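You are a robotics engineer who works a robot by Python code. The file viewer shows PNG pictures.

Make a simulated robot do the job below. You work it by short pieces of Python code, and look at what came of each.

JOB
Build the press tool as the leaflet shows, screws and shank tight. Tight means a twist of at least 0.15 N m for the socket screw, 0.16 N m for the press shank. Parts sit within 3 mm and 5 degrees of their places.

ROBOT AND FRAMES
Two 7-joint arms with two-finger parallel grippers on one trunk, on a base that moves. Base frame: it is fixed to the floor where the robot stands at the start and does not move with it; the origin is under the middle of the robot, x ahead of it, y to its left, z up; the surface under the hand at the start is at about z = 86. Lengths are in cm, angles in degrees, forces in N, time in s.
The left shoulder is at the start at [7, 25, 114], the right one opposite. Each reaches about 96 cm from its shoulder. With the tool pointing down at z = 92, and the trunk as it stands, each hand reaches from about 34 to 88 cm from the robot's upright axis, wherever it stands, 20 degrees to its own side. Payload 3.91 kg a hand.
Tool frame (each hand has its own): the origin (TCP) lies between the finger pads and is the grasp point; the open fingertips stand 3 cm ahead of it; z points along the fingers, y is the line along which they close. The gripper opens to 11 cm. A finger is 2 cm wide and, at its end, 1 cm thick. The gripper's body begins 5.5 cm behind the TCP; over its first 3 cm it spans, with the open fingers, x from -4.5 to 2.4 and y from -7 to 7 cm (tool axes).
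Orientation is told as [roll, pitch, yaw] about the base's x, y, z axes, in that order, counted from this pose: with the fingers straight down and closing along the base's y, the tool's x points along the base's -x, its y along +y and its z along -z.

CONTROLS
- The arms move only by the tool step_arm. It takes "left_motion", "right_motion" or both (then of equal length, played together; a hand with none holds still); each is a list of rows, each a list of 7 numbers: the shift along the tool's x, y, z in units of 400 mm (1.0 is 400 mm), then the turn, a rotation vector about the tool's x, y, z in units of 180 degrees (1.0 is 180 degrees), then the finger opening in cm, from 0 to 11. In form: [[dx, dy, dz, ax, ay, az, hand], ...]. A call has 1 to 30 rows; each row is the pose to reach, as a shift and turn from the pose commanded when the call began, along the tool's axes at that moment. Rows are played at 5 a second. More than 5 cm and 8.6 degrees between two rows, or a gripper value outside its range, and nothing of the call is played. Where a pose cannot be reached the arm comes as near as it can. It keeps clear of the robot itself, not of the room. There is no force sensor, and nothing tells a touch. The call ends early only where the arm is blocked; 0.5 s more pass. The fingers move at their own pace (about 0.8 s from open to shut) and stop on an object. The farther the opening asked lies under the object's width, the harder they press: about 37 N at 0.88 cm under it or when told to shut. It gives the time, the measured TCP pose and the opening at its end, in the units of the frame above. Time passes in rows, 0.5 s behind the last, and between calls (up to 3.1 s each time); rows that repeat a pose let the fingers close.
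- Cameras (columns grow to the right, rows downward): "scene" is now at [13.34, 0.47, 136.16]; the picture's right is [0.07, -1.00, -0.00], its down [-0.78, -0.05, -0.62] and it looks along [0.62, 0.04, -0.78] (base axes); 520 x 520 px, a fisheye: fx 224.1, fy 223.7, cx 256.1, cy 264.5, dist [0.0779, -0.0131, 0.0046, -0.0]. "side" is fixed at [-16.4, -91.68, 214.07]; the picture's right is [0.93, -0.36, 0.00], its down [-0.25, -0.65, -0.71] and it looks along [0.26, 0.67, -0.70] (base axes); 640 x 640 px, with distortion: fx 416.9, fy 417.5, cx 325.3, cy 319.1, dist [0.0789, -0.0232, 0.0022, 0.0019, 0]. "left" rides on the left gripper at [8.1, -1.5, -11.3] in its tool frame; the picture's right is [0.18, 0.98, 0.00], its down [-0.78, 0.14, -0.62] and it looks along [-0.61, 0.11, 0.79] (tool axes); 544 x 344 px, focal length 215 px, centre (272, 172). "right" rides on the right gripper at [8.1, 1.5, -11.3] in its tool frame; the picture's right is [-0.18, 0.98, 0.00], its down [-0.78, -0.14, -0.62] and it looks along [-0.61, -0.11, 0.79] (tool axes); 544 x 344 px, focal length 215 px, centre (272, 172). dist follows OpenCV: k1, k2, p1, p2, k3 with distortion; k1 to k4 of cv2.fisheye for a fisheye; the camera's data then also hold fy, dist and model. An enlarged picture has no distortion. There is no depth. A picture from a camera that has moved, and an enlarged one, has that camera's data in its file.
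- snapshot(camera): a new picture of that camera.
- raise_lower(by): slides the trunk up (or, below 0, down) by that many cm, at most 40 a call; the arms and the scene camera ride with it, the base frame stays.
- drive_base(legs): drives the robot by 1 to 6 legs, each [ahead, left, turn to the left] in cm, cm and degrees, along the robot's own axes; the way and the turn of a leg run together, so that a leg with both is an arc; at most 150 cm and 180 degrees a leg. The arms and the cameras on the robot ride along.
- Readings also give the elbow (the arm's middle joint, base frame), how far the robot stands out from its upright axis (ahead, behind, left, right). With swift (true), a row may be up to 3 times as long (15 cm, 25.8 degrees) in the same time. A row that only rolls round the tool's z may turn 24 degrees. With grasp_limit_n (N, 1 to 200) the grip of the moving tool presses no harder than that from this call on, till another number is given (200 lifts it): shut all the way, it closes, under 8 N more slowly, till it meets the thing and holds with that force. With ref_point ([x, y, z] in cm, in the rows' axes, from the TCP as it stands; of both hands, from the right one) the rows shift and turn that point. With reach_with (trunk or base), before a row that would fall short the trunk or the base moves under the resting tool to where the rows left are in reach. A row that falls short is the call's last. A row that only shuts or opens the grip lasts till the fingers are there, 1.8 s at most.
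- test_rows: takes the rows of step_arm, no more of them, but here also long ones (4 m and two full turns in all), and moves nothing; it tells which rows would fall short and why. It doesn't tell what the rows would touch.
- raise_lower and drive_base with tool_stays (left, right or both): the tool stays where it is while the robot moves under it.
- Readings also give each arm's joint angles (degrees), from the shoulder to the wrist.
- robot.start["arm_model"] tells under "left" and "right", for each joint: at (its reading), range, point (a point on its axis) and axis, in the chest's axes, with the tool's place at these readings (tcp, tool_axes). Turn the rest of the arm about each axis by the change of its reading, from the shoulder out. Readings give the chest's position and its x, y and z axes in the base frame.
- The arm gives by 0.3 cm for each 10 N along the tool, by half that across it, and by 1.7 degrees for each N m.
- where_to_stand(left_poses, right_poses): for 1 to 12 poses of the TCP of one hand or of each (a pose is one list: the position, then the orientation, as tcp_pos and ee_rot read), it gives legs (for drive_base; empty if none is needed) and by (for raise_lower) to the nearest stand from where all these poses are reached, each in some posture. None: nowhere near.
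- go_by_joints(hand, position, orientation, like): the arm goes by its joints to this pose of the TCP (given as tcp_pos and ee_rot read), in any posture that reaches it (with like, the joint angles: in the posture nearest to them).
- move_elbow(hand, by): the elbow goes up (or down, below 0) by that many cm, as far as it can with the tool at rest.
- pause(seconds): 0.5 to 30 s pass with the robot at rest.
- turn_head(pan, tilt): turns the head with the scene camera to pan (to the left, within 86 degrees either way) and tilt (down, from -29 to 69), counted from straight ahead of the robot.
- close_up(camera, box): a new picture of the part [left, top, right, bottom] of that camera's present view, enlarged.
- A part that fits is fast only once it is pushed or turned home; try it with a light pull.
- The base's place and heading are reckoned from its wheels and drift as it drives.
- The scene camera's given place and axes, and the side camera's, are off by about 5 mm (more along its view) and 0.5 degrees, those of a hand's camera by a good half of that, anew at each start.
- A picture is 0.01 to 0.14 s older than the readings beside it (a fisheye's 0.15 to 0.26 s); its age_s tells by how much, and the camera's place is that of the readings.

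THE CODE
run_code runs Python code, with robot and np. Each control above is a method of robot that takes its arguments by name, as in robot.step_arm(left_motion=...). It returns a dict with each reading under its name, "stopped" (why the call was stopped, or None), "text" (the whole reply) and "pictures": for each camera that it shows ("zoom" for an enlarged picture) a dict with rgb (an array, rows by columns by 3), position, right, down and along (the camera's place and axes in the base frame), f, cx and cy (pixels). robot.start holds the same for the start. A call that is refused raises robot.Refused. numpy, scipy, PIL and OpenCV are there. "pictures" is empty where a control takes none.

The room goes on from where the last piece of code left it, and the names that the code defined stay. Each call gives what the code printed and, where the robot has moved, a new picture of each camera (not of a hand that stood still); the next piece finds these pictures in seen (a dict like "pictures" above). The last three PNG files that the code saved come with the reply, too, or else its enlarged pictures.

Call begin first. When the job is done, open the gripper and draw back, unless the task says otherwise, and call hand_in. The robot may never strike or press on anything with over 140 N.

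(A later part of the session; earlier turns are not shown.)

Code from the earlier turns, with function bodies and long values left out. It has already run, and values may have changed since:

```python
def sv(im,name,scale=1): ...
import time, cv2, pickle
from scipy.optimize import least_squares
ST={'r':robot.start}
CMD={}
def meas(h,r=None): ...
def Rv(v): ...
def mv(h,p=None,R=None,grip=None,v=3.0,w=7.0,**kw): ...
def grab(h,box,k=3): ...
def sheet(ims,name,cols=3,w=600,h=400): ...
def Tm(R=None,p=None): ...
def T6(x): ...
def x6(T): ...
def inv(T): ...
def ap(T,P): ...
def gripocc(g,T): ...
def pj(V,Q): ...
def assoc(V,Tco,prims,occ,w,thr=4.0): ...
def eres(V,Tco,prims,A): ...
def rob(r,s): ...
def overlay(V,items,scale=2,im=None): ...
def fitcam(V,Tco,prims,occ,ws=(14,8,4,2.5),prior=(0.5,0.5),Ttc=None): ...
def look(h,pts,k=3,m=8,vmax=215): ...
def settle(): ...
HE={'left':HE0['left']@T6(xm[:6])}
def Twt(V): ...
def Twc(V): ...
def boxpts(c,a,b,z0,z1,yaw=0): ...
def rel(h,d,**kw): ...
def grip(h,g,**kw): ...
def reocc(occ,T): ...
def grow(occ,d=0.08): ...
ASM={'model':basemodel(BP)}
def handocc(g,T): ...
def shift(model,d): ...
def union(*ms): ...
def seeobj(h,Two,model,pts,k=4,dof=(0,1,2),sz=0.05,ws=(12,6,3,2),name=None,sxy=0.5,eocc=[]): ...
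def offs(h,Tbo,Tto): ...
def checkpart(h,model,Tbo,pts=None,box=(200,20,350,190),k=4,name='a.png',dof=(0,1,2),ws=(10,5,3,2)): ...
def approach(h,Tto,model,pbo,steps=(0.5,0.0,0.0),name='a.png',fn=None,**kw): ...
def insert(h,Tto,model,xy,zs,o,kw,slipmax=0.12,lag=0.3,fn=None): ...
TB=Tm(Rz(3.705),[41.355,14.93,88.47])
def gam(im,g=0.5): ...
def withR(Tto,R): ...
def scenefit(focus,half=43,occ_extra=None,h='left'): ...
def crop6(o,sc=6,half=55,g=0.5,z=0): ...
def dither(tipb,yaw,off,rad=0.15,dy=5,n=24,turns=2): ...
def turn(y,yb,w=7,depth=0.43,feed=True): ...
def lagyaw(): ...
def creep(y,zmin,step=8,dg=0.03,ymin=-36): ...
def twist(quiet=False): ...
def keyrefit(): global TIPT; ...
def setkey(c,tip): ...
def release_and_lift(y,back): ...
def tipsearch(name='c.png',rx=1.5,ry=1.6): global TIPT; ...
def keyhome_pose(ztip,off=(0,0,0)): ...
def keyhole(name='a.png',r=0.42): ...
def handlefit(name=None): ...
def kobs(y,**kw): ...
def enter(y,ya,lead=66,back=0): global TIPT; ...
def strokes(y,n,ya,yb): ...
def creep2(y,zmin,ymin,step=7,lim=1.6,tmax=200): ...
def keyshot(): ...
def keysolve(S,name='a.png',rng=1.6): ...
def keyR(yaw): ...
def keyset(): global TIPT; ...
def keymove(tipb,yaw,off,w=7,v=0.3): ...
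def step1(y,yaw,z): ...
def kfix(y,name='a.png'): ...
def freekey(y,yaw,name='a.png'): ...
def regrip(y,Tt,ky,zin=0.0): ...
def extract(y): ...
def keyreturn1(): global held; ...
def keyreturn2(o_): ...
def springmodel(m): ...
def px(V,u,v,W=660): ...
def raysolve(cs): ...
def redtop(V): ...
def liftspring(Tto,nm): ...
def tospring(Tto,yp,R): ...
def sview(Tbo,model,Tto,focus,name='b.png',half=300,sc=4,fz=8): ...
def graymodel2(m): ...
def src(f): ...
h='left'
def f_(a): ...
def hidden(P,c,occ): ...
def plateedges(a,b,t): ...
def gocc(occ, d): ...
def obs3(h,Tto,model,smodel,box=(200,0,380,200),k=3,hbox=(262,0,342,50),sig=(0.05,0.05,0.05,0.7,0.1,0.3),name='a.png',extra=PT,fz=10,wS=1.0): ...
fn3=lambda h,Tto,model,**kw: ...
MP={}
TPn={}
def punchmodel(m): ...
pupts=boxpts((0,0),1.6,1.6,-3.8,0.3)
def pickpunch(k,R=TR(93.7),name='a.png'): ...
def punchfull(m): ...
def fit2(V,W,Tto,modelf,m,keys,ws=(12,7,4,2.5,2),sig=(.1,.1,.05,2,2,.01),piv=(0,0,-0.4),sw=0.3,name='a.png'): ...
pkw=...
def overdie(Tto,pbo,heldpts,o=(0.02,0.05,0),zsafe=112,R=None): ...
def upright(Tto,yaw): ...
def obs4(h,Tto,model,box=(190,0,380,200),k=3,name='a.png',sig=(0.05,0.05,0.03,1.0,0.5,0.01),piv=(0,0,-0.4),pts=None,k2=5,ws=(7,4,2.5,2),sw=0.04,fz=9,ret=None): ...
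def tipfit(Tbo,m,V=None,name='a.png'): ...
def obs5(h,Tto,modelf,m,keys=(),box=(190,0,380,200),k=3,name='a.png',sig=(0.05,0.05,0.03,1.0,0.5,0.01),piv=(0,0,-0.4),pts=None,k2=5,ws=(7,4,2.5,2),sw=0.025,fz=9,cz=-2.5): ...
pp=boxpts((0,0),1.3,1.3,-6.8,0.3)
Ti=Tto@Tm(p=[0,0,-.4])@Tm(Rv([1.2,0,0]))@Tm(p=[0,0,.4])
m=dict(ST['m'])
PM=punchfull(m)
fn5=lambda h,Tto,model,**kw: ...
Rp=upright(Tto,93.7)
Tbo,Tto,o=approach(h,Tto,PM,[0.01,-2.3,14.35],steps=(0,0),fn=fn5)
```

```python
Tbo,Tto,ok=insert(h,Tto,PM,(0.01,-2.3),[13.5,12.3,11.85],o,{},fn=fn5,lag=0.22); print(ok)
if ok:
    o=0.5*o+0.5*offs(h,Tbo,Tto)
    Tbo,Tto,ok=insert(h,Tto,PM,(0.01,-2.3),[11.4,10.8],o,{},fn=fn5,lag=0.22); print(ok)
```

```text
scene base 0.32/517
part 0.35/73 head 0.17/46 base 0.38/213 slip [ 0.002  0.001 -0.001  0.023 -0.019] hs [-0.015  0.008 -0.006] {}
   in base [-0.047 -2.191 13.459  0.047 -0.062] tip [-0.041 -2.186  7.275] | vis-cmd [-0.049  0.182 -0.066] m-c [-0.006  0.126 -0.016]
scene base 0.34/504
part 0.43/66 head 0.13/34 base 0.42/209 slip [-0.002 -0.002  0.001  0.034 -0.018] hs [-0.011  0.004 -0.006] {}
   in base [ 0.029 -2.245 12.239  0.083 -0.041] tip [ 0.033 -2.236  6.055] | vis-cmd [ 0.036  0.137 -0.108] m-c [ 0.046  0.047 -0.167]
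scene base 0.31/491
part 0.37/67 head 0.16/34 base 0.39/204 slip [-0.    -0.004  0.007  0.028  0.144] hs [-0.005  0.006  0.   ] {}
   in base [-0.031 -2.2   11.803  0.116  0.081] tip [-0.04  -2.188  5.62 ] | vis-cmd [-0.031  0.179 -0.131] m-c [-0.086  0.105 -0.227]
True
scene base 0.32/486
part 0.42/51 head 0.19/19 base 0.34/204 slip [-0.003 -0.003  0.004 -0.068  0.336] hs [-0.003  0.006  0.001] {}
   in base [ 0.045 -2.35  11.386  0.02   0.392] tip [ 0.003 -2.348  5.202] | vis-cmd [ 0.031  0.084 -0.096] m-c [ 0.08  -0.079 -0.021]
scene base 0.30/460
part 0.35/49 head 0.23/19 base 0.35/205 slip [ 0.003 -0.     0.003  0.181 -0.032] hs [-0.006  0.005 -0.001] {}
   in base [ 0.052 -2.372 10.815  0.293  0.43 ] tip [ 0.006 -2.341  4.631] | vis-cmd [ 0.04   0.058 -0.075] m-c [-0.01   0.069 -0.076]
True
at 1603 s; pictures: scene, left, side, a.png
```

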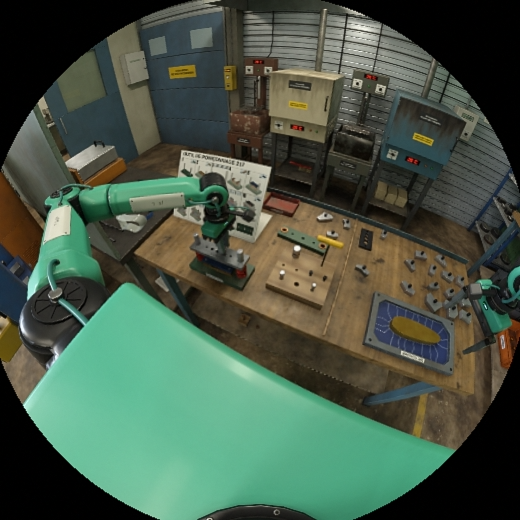

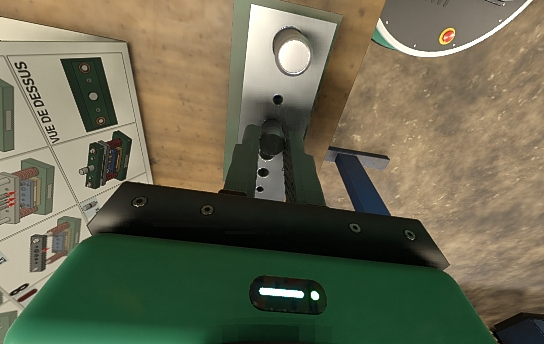

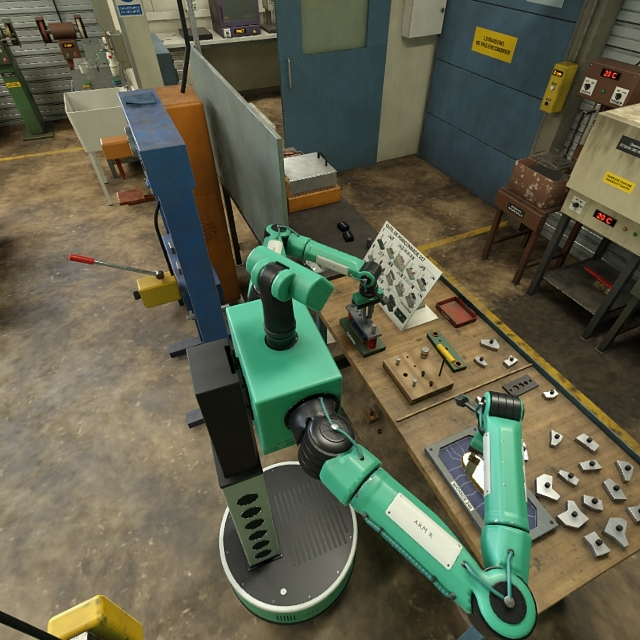

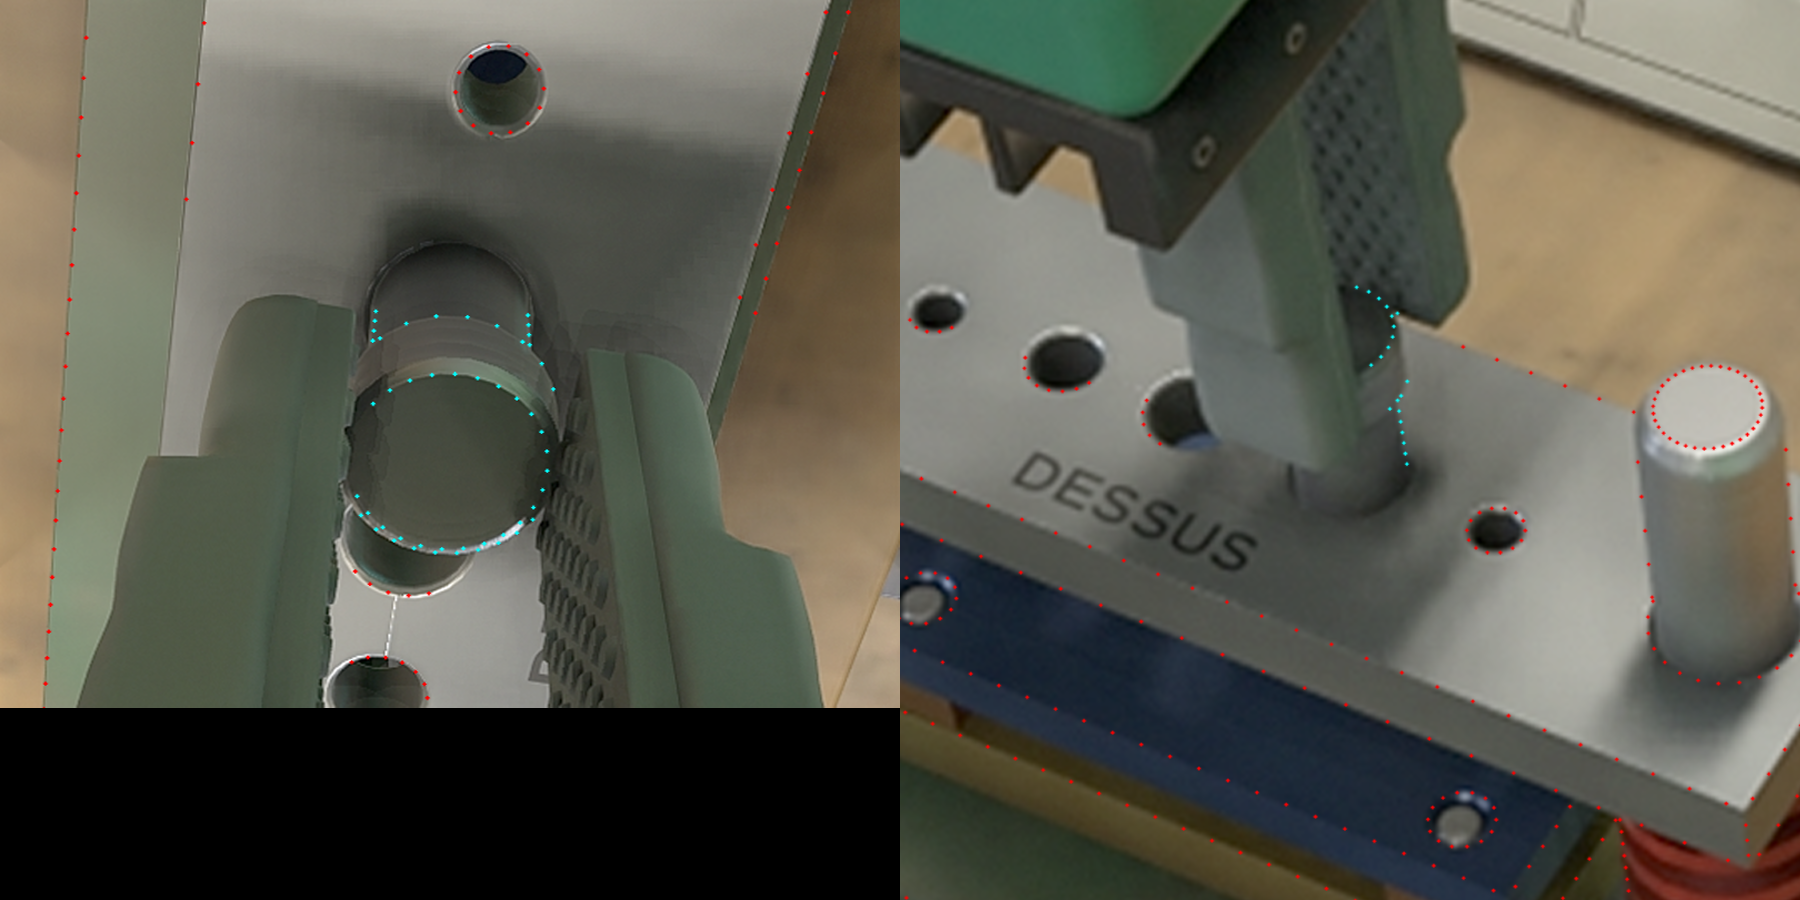

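```python
Tbo,Tto,ok=insert(h,Tto,PM,(0.01,-2.3),[10.0,9.5,9.15,8.85,8.6],o,dict(sig=(0.03,0.03,0.03,0.4,0.2,0.01)),fn=fn5,lag=0.22); print(ok)
```

```text
scene base 0.29/439
part 0.28/41 head 0.44/16 base 0.34/201 slip [-0.001 -0.001  0.004  0.047 -0.008] hs [-0.002  0.001 -0.001] {}
   in base [ 0.004 -2.345 10.063  0.219  0.3  ] tip [-0.029 -2.322  3.879] | vis-cmd [-0.013  0.086 -0.019] m-c [-0.057  0.078 -0.014]
scene base 0.29/433
part 0.29/42 head 0.34/13 base 0.39/207 slip [-0.001 -0.002  0.001 -0.005 -0.008] hs [-0.001 -0.001 -0.001] {}
   in base [ 0.04  -2.368  9.504  0.276  0.359] tip [ 0.001 -2.339  3.32 ] | vis-cmd [ 0.029  0.064 -0.045] m-c [ 0.082  0.006 -0.101]
scene base 0.31/432
part 0.33/42 head 0.63/12 base 0.50/206 slip [-0.     0.001 -0.001  0.013 -0.014] hs [-0.006  0.007 -0.001] {}
   in base [ 0.05  -2.343  9.099  0.135  0.544] tip [-0.009 -2.328  2.915] | vis-cmd [ 0.044  0.095 -0.097] m-c [ 0.041  0.005 -0.109]
scene base 0.29/430
part 0.27/41 head 0.37/10 base 0.33/207 slip [ 0.001  0.001  0.001  0.063 -0.004] hs [-0.006  0.006 -0.001] {}
   in base [ 0.036 -2.353  8.912  0.396  0.08 ] tip [ 0.027 -2.31   2.729] | vis-cmd [ 0.011  0.074 -0.011] m-c [ 0.16  -0.104 -0.015]
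scene base 0.28/432
part 0.29/42 head 0.53/12 base 0.50/208 slip [-0.002  0.    -0.003  0.032 -0.008] hs [-0.006  0.008 -0.   ] {}
   in base [ 0.035 -2.349  8.905  0.426  0.283] tip [ 0.005 -2.303  2.721] | vis-cmd [0.021 0.079 0.267] m-c [ 0.171 -0.103  0.266]
HELD UP
False
at 1610 s; pictures: scene, left, side, a.png
```

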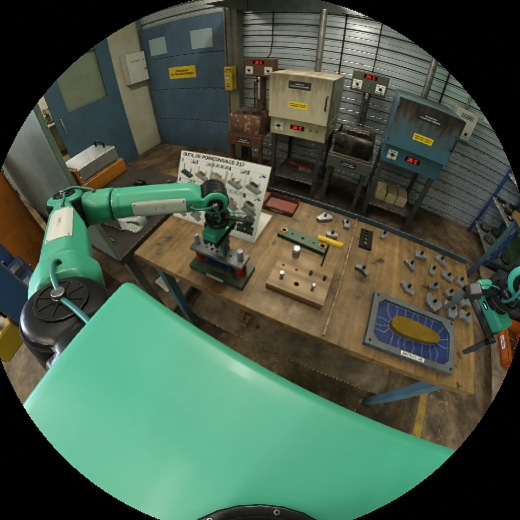

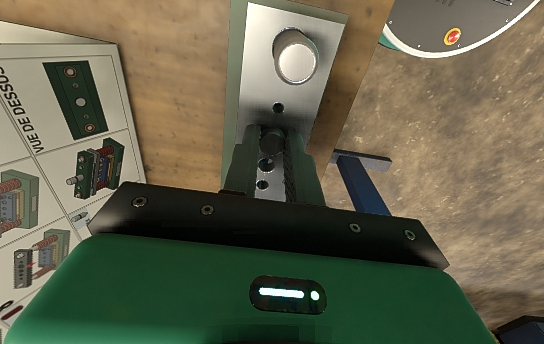

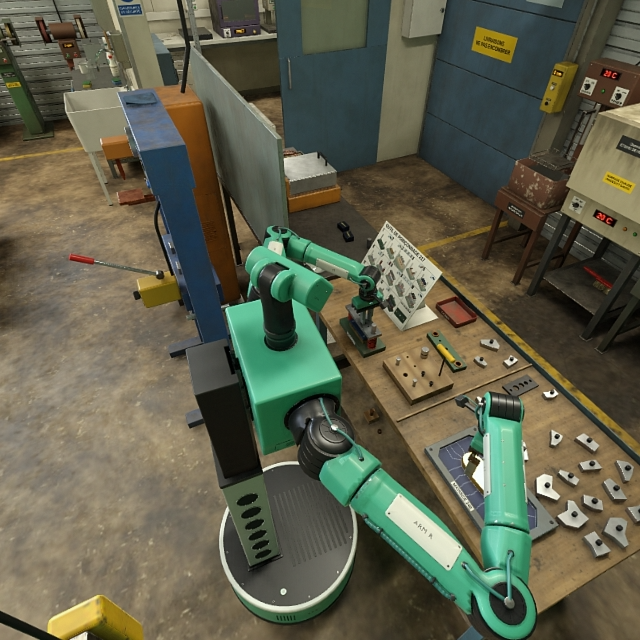

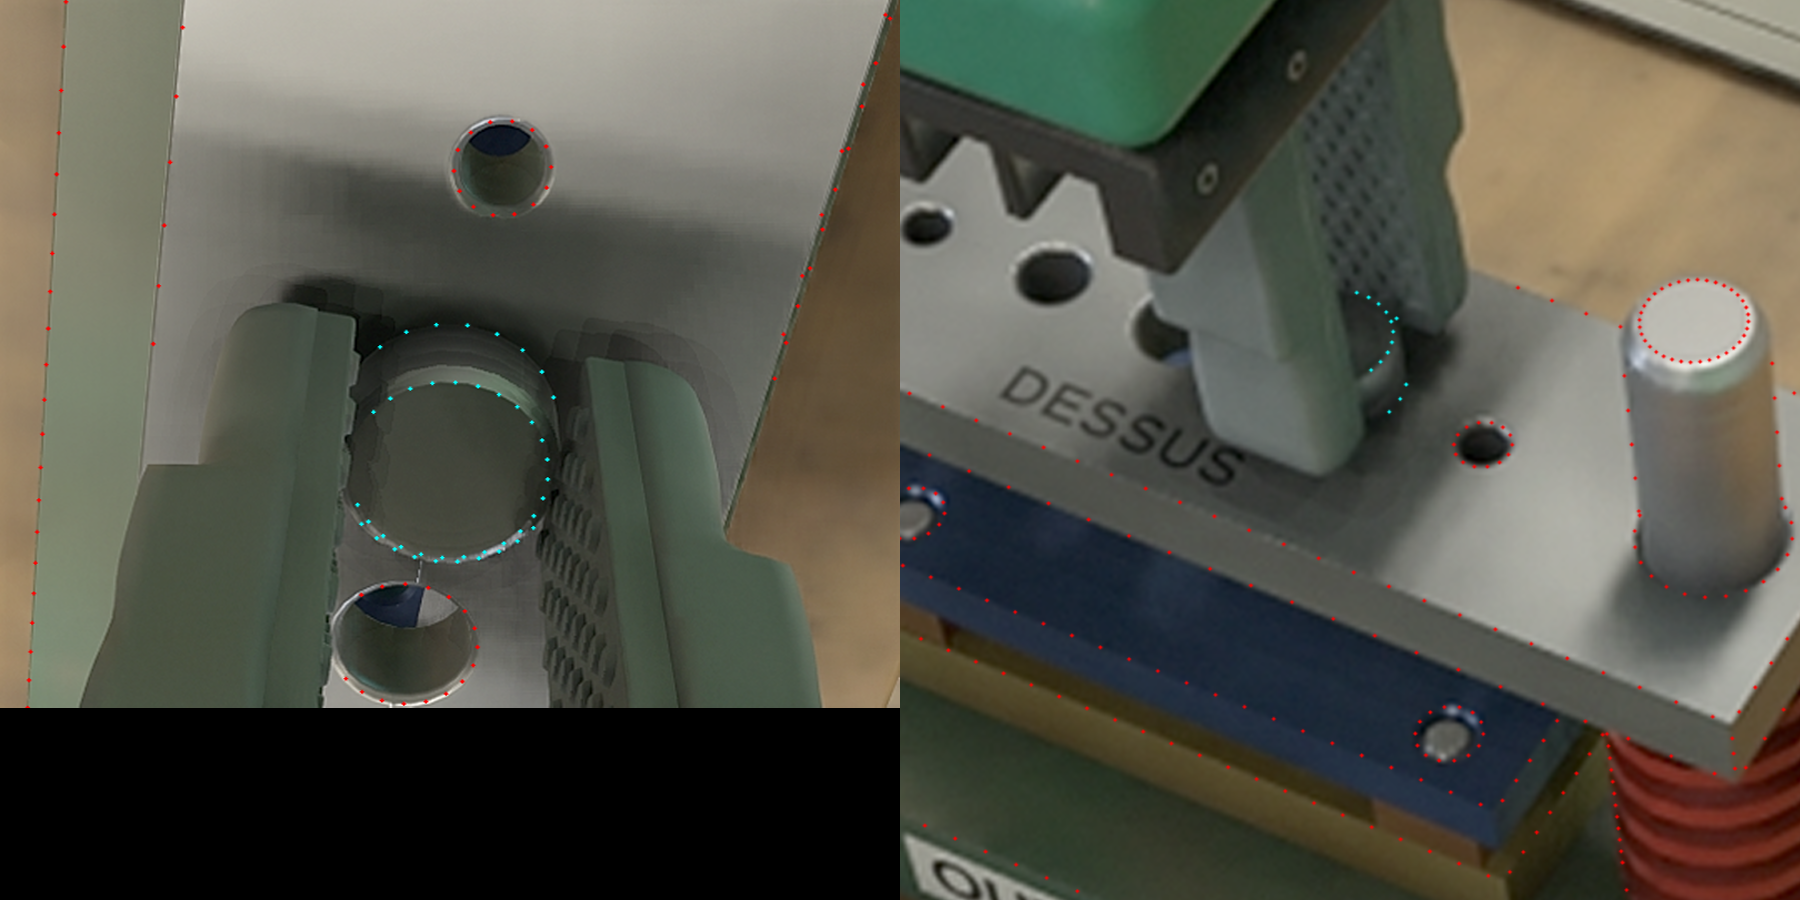

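```python
rel(h,[0,0,0.2],v=0.2); print(grip(h,2.4)); print(grip(h,4)); rel(h,[0,0,2.5],v=0.7); settle()
def headonly(m): 
    pr,oc=punchfull(m); return pr[:3]+[('s',(0,0),m['rh'],-m['hh'],-m['ch'],5)],oc[:1]
T=checkpart(h,headonly(m),Tm(p=[0.02,-2.33,8.88]),box=(190,0,380,200),k=3,dof=(0,1,2),ws=(5,3,2))
W=scenefit([0,-1,8]); im=overlay(dict(W,rgb=gam(W['rgb'],0.7)),[(W['Tsb']@T,headonly(m)[0],headonly(m)[1])],5); c=pj(W,ap(W['Tsb']@T,np.array([[0,0,-1.]])))[0]*5
sv(cv2.getRectSubPix(im,(900,700),(float(c[0]),float(c[1]))),'b.png')
```

```text
2.38
3.98
base 0.31/231 part 0.24/62 in base [ 0.055 -2.412  9.062  0.     0.     0.   ]
scene base 0.32/483
at 1615 s; pictures: scene, left, side, a.png, b.png
```

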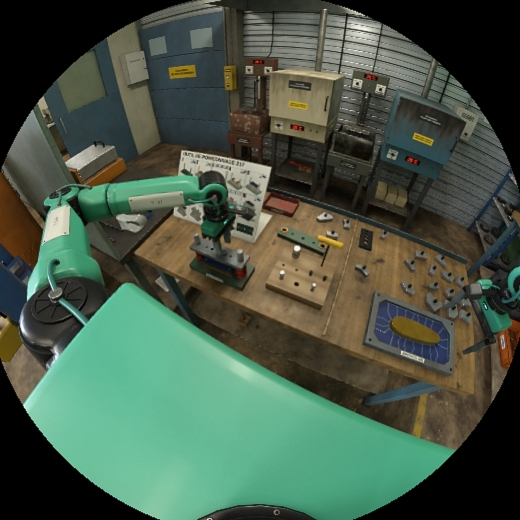

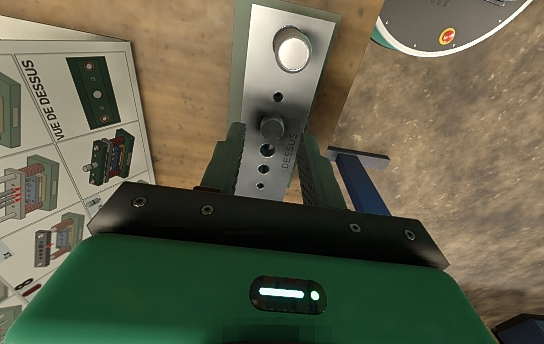

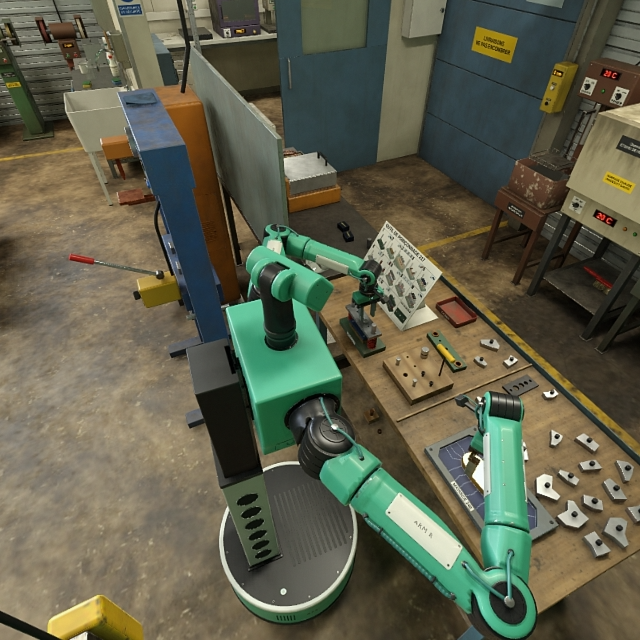

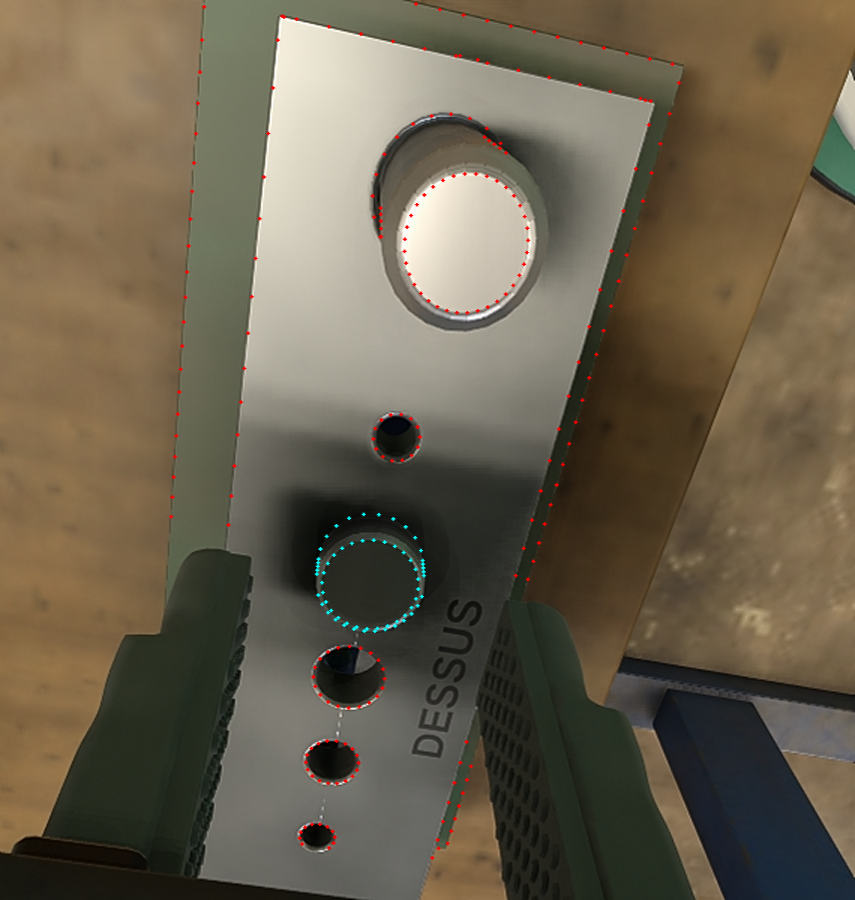

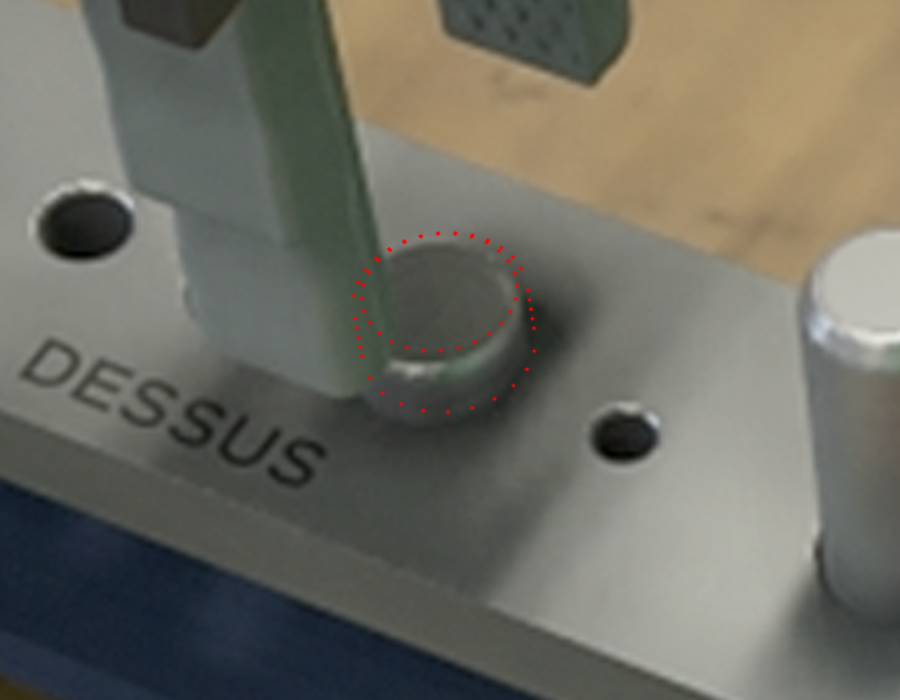

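```python
ASM['m9a']=union(ASM['m8'],([],shift(headonly(m),[0.02,-2.32,8.83])[1])); ASM['model']=ASM['m9a']
for k,rh,rb,rt in (('mid',0.825,0.62,0.445),('small',0.675,0.47,0.3)):
    MP[k]=dict(rh=rh,ch=0.11,hh=0.93,rb=rb,L=3.3); TPn[k]=Tm(p=[*TPn[k][:2,3],93.12])
Tto,err=pickpunch('mid')
```

```text
clear [(2.86, 'tip', 'stand')]
arm clear [(11.6, 'fore', 'pillarR')]
see: med 0.49 n 80 shift [0.063 0.076 0.048]
see: med 0.48 n 79 shift [-0.008 -0.055  0.031]
see: med 0.53 n 80 shift [ 0.018 -0.072 -0.006]
err [ 0.147 -0.018 -0.044]
left t 1623.0 p [46.19 -6.45 95.46] rpy [-0.2, -0.1, 93.9] g 2.87 | m-c [-0.173 -0.035 -0.097] [ 0.11 -0.19  0.2 ] | q [68.9, 42.5, -87.0, 108.0, -108.7, 84.1, -19.8] el [29.33, 26.26, 119.21] chest [-6.18, -24.14, 130.23]
at 1623 s; pictures: scene, left, side, a.png
```

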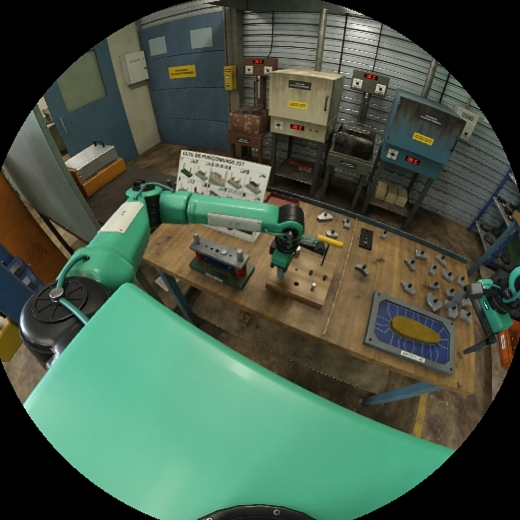

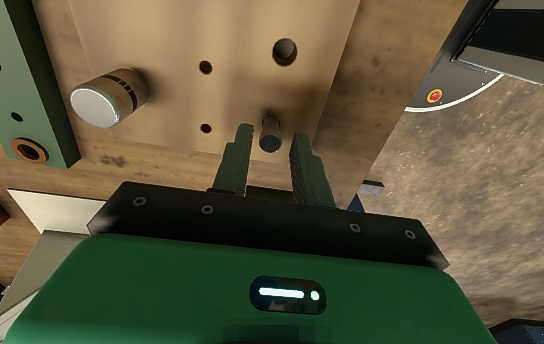

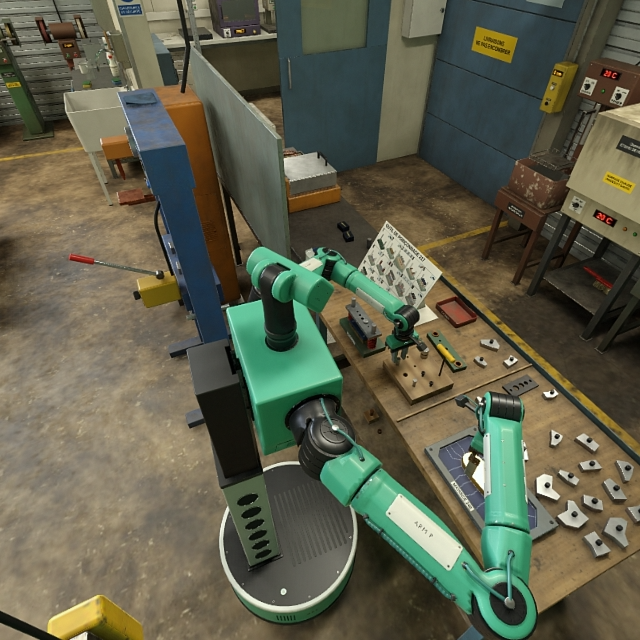

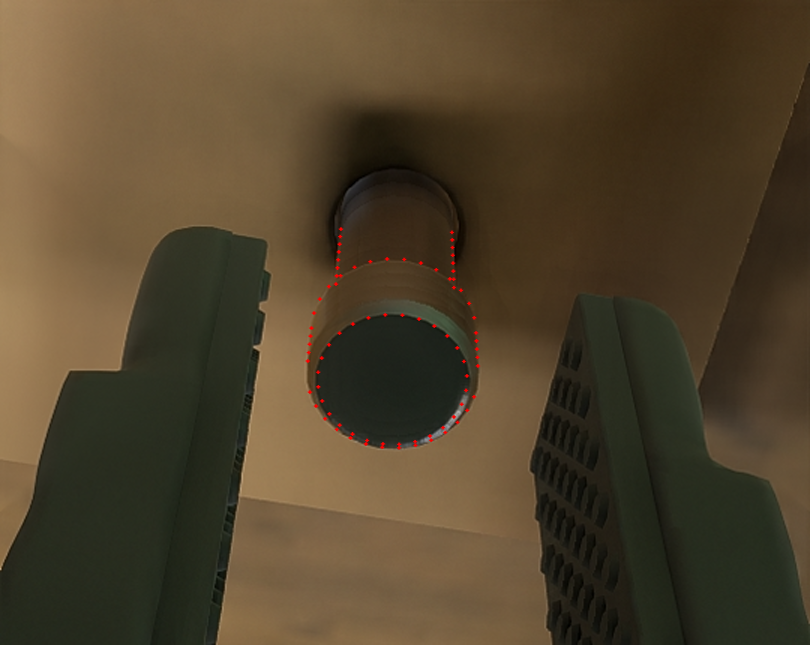

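```python
def liftpunch(k,Tto,err,y,rt):
    if abs(err[0])>0.06:
        rel(h,[err[0]*0.7,err[1]*0.7,0],v=0.3); settle()
        Tto=seeobj(h,Twt(dict(ST['V']))@Tto,punchmodel(MP[k]),pupts,5,ws=(8,5,3,2)); print(Tto[:3,3])
    print('grip',grip(h,0)); Tto=Tto.copy(); Tto[1,3]=0
    rel(h,[0,0,1.0],v=0.3); rel(h,[0,0,6.0],v=0.6); settle()
    m=dict(MP[k],L=6.18,Lb=3.885,rt=rt); Tto=withR(Tto,CMD[h][1])
    overdie(Tto,[0.01,y,15.6],boxpts((0,0),.8,.8,-6.3,0),o=(0.02,0.1,-0.05))
    Tbo,Tto=obs5(h,Tto,punchfull,m,(),pts=pp,sig=(.1,.1,.15,2,1,.01),ws=(14,9,5,3,2),name=None)
    Tbo,Tto=obs5(h,Tto,punchfull,m,('L','Lb','rt','rb'),pts=pp,sig=(.1,.1,.15,2,1,.01),ws=(5,3,2,2)); print(x6(Tto)[:3])
    return Tbo,Tto
Tbo,Tto=liftpunch('mid',Tto,err,0.3,0.445)
```

```text
see: med 0.50 n 81 shift [-0.03   0.112  0.022]
[-0.146  0.     2.369]
grip 1.59
scene base 0.31/571
part 0.44/92 head 0.23/63 base 0.31/164 slip [-0.     0.043 -0.074  0.524  0.893] hs [-0.016  0.014 -0.003] {}
   in base [ 0.046  0.407 15.591  0.489  0.919] tip [-0.053  0.459  9.412] | vis-cmd [0.039 0.164 0.015] m-c [0.134 0.074 0.131]
scene base 0.30/569
part 0.35/91 head 0.20/62 base 0.32/164 slip [ 0.005  0.024 -0.031 -0.295  0.055] hs [-0.013  0.016 -0.001] {'L': 6.168, 'Lb': 3.82, 'rt': 0.437, 'rb': 0.637}
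   in base [ 0.05   0.433 15.559  0.194  0.971] tip [-0.054  0.454  9.391] | vis-cmd [0.039 0.164 0.013] m-c [0.134 0.074 0.131]
[-0.212 -0.01   2.474]
at 1636 s; pictures: scene, left, side, a.png
```

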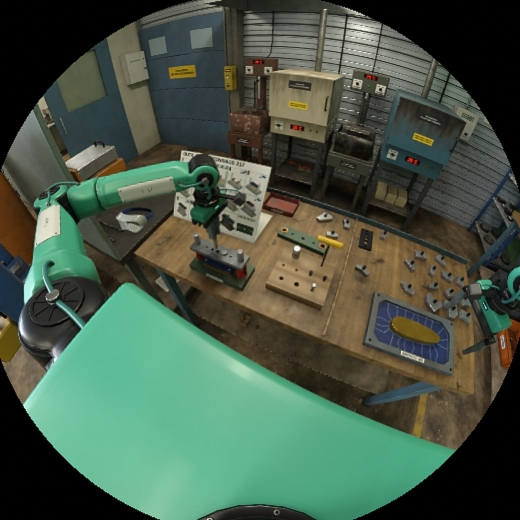

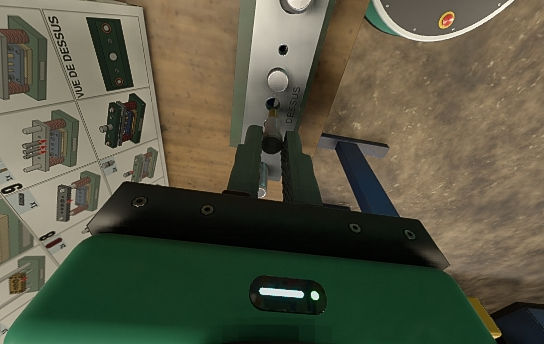

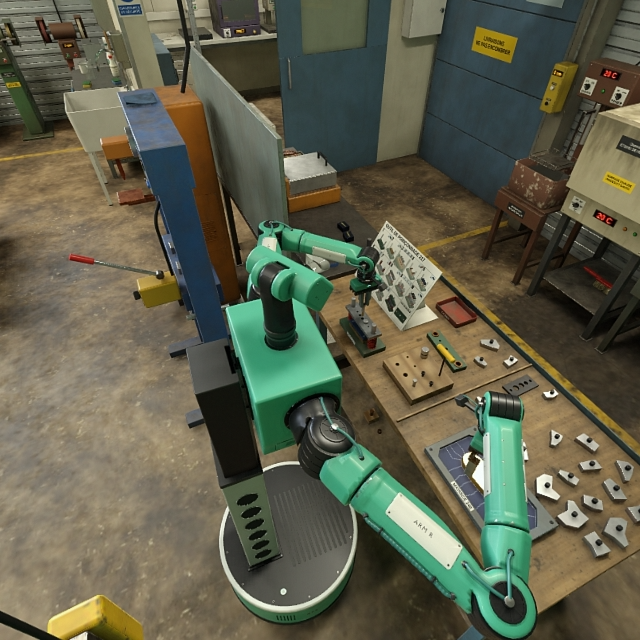

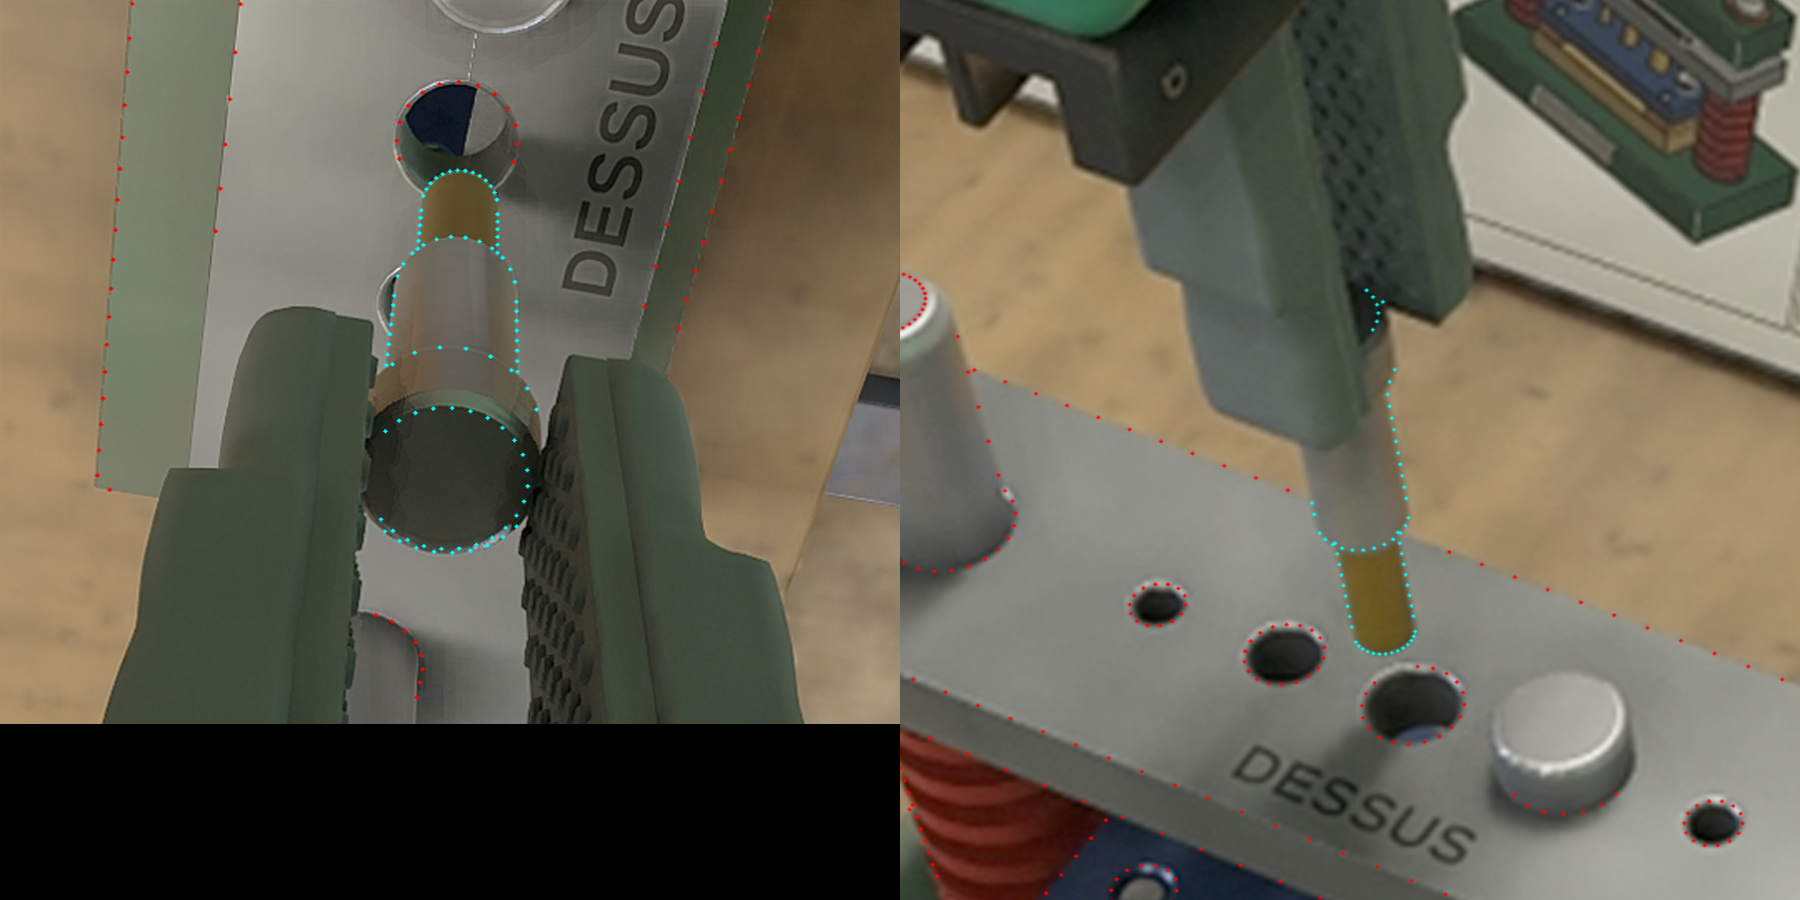

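```python
def setpunch(k,Tto,y):
    m=dict(ST['m']); MP[k+'F']=m; PM=punchfull(m); Rp=upright(Tto,93.7)
    mv(h,ap(TB,[0.01,y,14.8])-Rp@Tto[:3,3]-[0.02,0.13,-0.05],Rp,v=0.3,w=1); settle(); Tto=withR(Tto,Rp)
    Tbo,Tto,o=approach(h,Tto,PM,[0.01,y,14.35],steps=(0,),fn=fn5); print(o)
    if np.linalg.norm(ap(Tbo,[0,0,-m['L']])[:2]-[0.01,y])>0.17: print('OFF'); return Tbo,Tto,o,False
    Tbo,Tto,ok=insert(h,Tto,PM,(0.01,y),[13.4,12.3,11.8],o,{},fn=fn5,lag=0.22)
    if ok:
        o=0.5*o+0.5*offs(h,Tbo,Tto)
        Tbo,Tto,ok=insert(h,Tto,PM,(0.01,y),[11.35,10.7],o,dict(sig=(0.03,0.03,0.03,0.5,0.3,0.01)),fn=fn5,lag=0.22)
    if ok:
        Tbo,Tto,ok=insert(h,Tto,PM,(0.01,y),[10.0,9.5,9.15,8.9,8.7],o,dict(sig=(0.03,0.03,0.03,0.4,0.2,0.01)),fn=fn5,lag=0.22)
    return Tbo,Tto,o,ok
Tbo,Tto,o,ok=setpunch('mid',Tto,0.3); print(ok)
```

```text
scene base 0.30/542
part 0.47/92 head 0.20/61 base 0.37/163 slip [-0.003  0.001 -0.006  0.023 -0.058] hs [-0.016  0.012 -0.005] {}
   in base [ 0.025  0.32  14.835  0.214 -0.084] tip [0.034 0.343 8.666] | vis-cmd [ 0.038  0.142 -0.011] m-c [0.049 0.13  0.006]
scene base 0.31/522
part 0.46/92 head 0.15/60 base 0.41/158 slip [-0.001  0.001 -0.004  0.051 -0.073] hs [-0.014  0.01  -0.004] {}
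   in base [-0.032  0.22  14.374  0.256 -0.171] tip [-0.014  0.248  8.206] | vis-cmd [0.002 0.059 0.017] m-c [-0.077  0.01   0.111]
[0.014 0.095 0.009]
scene base 0.32/513
part 0.50/74 head 0.27/43 base 0.42/151 slip [ 0.006 -0.002  0.001  0.017  0.238] hs [-0.018  0.021  0.   ] {}
   in base [ 0.072  0.201 13.365  0.281  0.059] tip [0.065 0.231 7.197] | vis-cmd [ 0.073 -0.007 -0.028] m-c [ 0.098 -0.115 -0.044]
scene base 0.32/495
part 0.43/66 head 0.16/30 base 0.34/142 slip [-0.002 -0.009  0.008  0.104 -0.002] hs [-0.015  0.022  0.003] {}
   in base [-0.01   0.264 12.245  0.406 -0.001] tip [-0.01   0.308  6.076] | vis-cmd [-0.005  0.058 -0.074] m-c [ 0.046 -0.036 -0.121]
scene base 0.31/481
part 0.41/65 head 0.12/30 base 0.39/142 slip [ 0.002 -0.021  0.035  0.118 -0.049] hs [ 0.019 -0.005  0.01 ] {}
   in base [ 0.047  0.281 11.778  0.497 -0.019] tip [0.049 0.335 5.61 ] | vis-cmd [ 0.046  0.093 -0.099] m-c [ 0.094 -0.056  0.025]
scene base 0.30/475
part 0.48/53 head 0.17/19 base 0.35/138 slip [-0.004 -0.004  0.008 -0.242  0.014] hs [-0.003  0.005  0.   ] {}
   in base [-0.01   0.316 11.329  0.161 -0.043] tip [-0.006  0.333  5.161] | vis-cmd [ 0.01   0.111 -0.074] m-c [0.035 0.055 0.037]
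scene base 0.28/458
part 0.50/49 head 0.29/17 base 0.37/134 slip [-0.004 -0.008  0.006 -0.27   0.029] hs [0.001 0.001 0.001] {}
   in base [ 0.021  0.339 10.811 -0.029  0.113] tip [0.009 0.336 4.643] | vis-cmd [0.044 0.136 0.046] m-c [0.041 0.032 0.05 ]
scene base 0.29/442
part 0.69/43 head 0.47/14 base 0.34/138 slip [ 0.004 -0.001  0.009 -0.148  0.023] hs [ 0.002 -0.001  0.001] {}
   in base [-0.006  0.328 10.082 -0.236  0.   ] tip [-0.006  0.303  3.914] | vis-cmd [0.005 0.12  0.027] m-c [ 0.008 -0.004  0.05 ]
scene base 0.33/440
part 0.56/40 head 0.44/10 base 0.32/139 slip [-0.002  0.001  0.003 -0.119  0.005] hs [-0.006  0.008  0.   ] {}
   in base [-0.015  0.292  9.464 -0.359 -0.02 ] tip [-0.012  0.254  3.296] | vis-cmd [ 0.004  0.082 -0.048] m-c [ 0.053  0.036 -0.084]
scene base 0.32/438
part 0.47/38 head 0.48/11 base 0.26/136 slip [ 0.003 -0.004 -0.002  0.056 -0.007] hs [-0.009  0.008 -0.001] {}
   in base [-0.006  0.241  9.14  -0.309  0.012] tip [-0.007  0.207  2.971] | vis-cmd [ 0.012  0.037 -0.037] m-c [0.01  0.037 0.05 ]
scene base 0.31/438
part 0.42/39 head 0.82/9 base 0.45/140 slip [ 0.003 -0.004  0.008  0.173  0.   ] hs [-0.003  0.002 -0.   ] {}
   in base [ 0.005  0.187  8.952 -0.149  0.049] tip [-0.     0.171  2.783] | vis-cmd [ 0.028 -0.014  0.011] m-c [ 0.033 -0.127  0.034]
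scene base 0.30/438
part 0.33/39 head 0.61/10 base 0.32/144 slip [ 0.001 -0.003  0.006  0.129  0.007] hs [-0.006  0.007  0.   ] {}
   in base [ 0.017  0.222  8.942 -0.018  0.179] tip [-0.002  0.22   2.773] | vis-cmd [0.045 0.02  0.225] m-c [ 0.056 -0.122  0.263]
HELD UP
False
at 1655 s; pictures: scene, left, side, a.png
```

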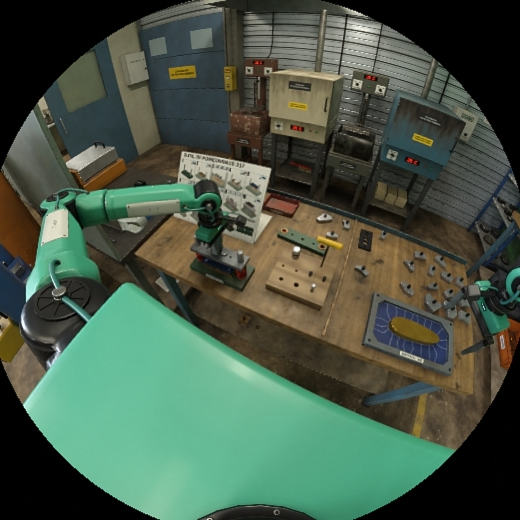

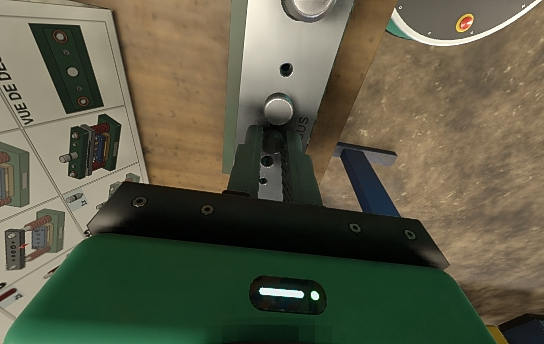

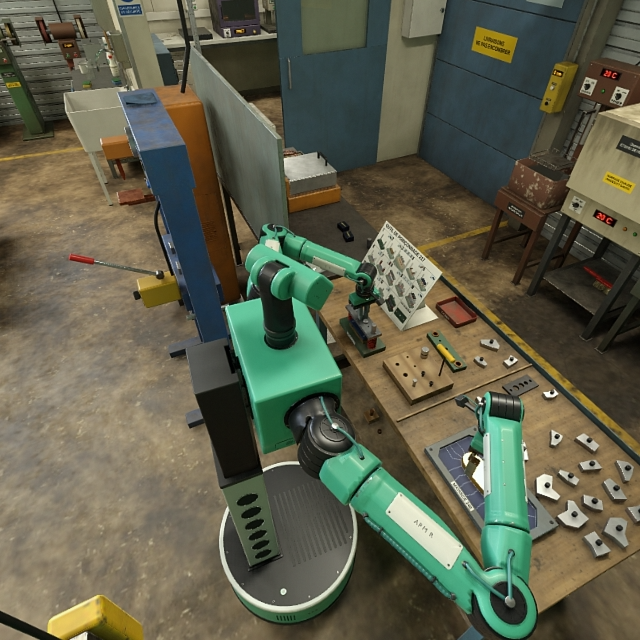

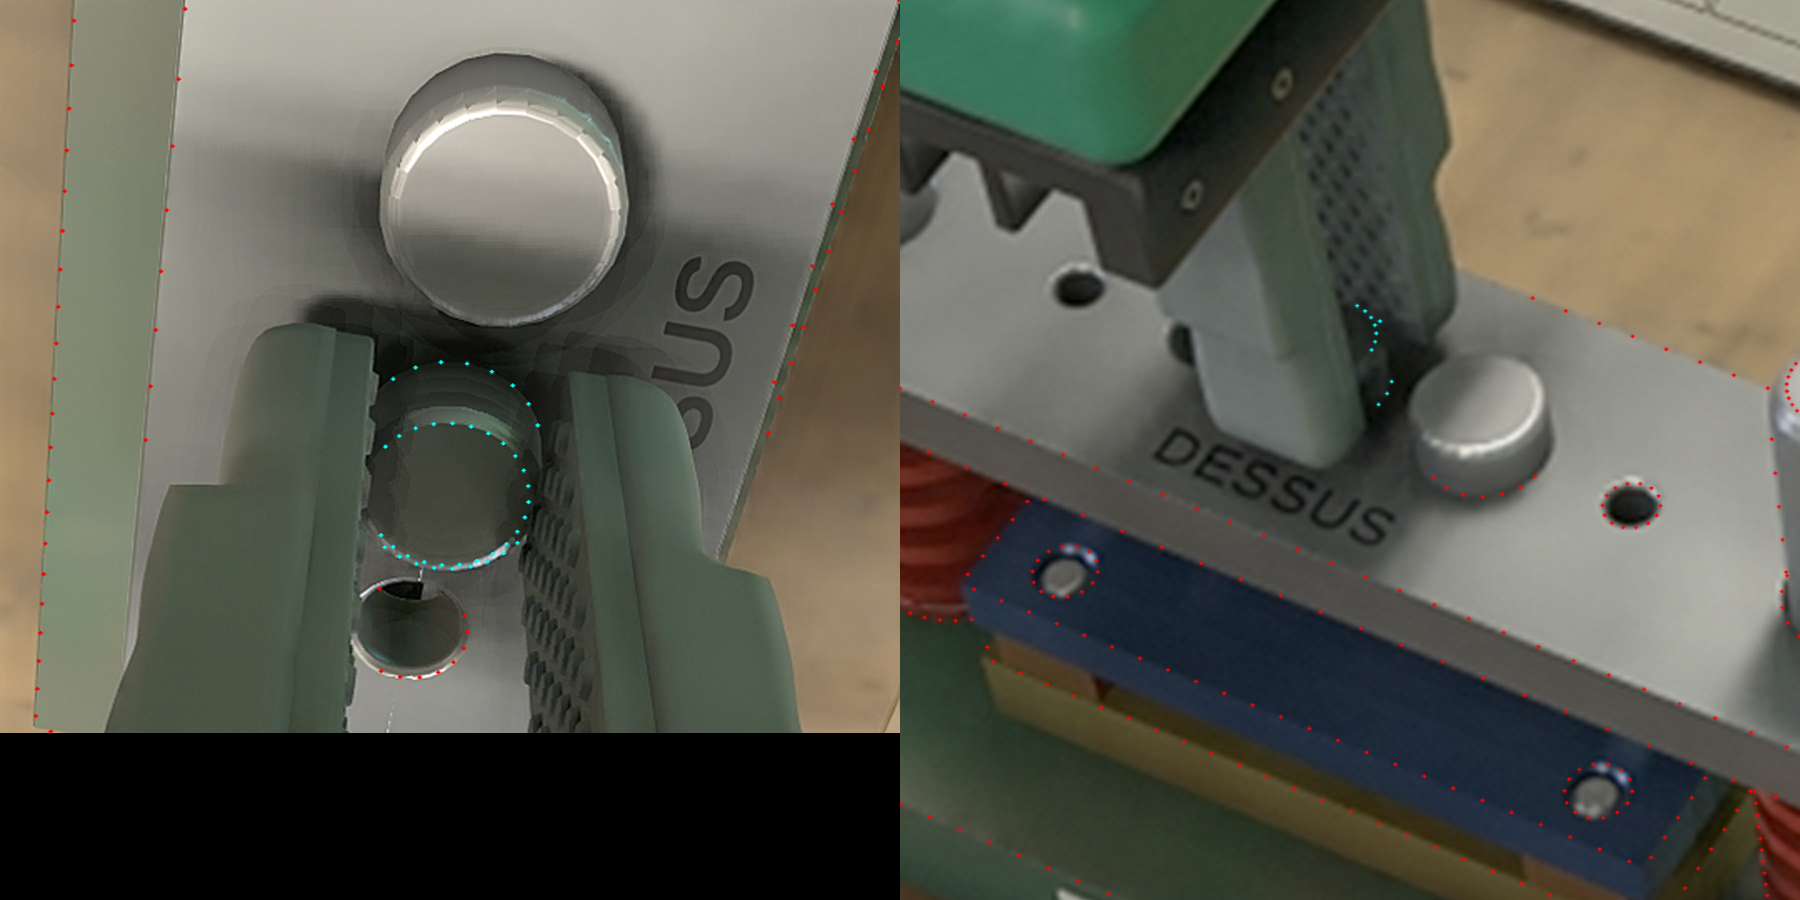

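```python
rel(h,[0,0,0.2],v=0.2); print(grip(h,2.1)); print(grip(h,3.5)); rel(h,[0,0,2.5],v=0.7); settle()
ASM['m9b']=union(ASM['m9a'],([],shift(headonly(MP['midF']),[0.01,0.28,8.83])[1])); ASM['model']=ASM['m9b']
TPn['small']=Tm(p=[*TPn['small'][:2,3],93.0])
Tto,err=pickpunch('small')
```

```text
2.16
3.54
clear [(2.74, 'tip', 'stand')]
arm clear [(11.8, 'fore', 'pillarR')]
see: med 0.67 n 77 shift [-0.01  -0.093  0.034]
see: med 0.88 n 79 shift [0.092 0.046 0.045]
see: med 0.72 n 80 shift [-0.053 -0.108  0.038]
err [0.102 0.016 0.124]
left t 1669.4 p [ 46.93 -17.34  95.14] rpy [-0.3, -0.1, 93.9] g 2.53 | m-c [-0.117  0.104 -0.086] [ 0.12 -0.29  0.2 ] | q [68.7, 27.4, -87.4, 100.8, -110.4, 86.3, -12.4] el [34.37, 17.5, 117.55] chest [-6.16, -24.1, 130.71]
at 1669 s; pictures: scene, left, side, a.png
```

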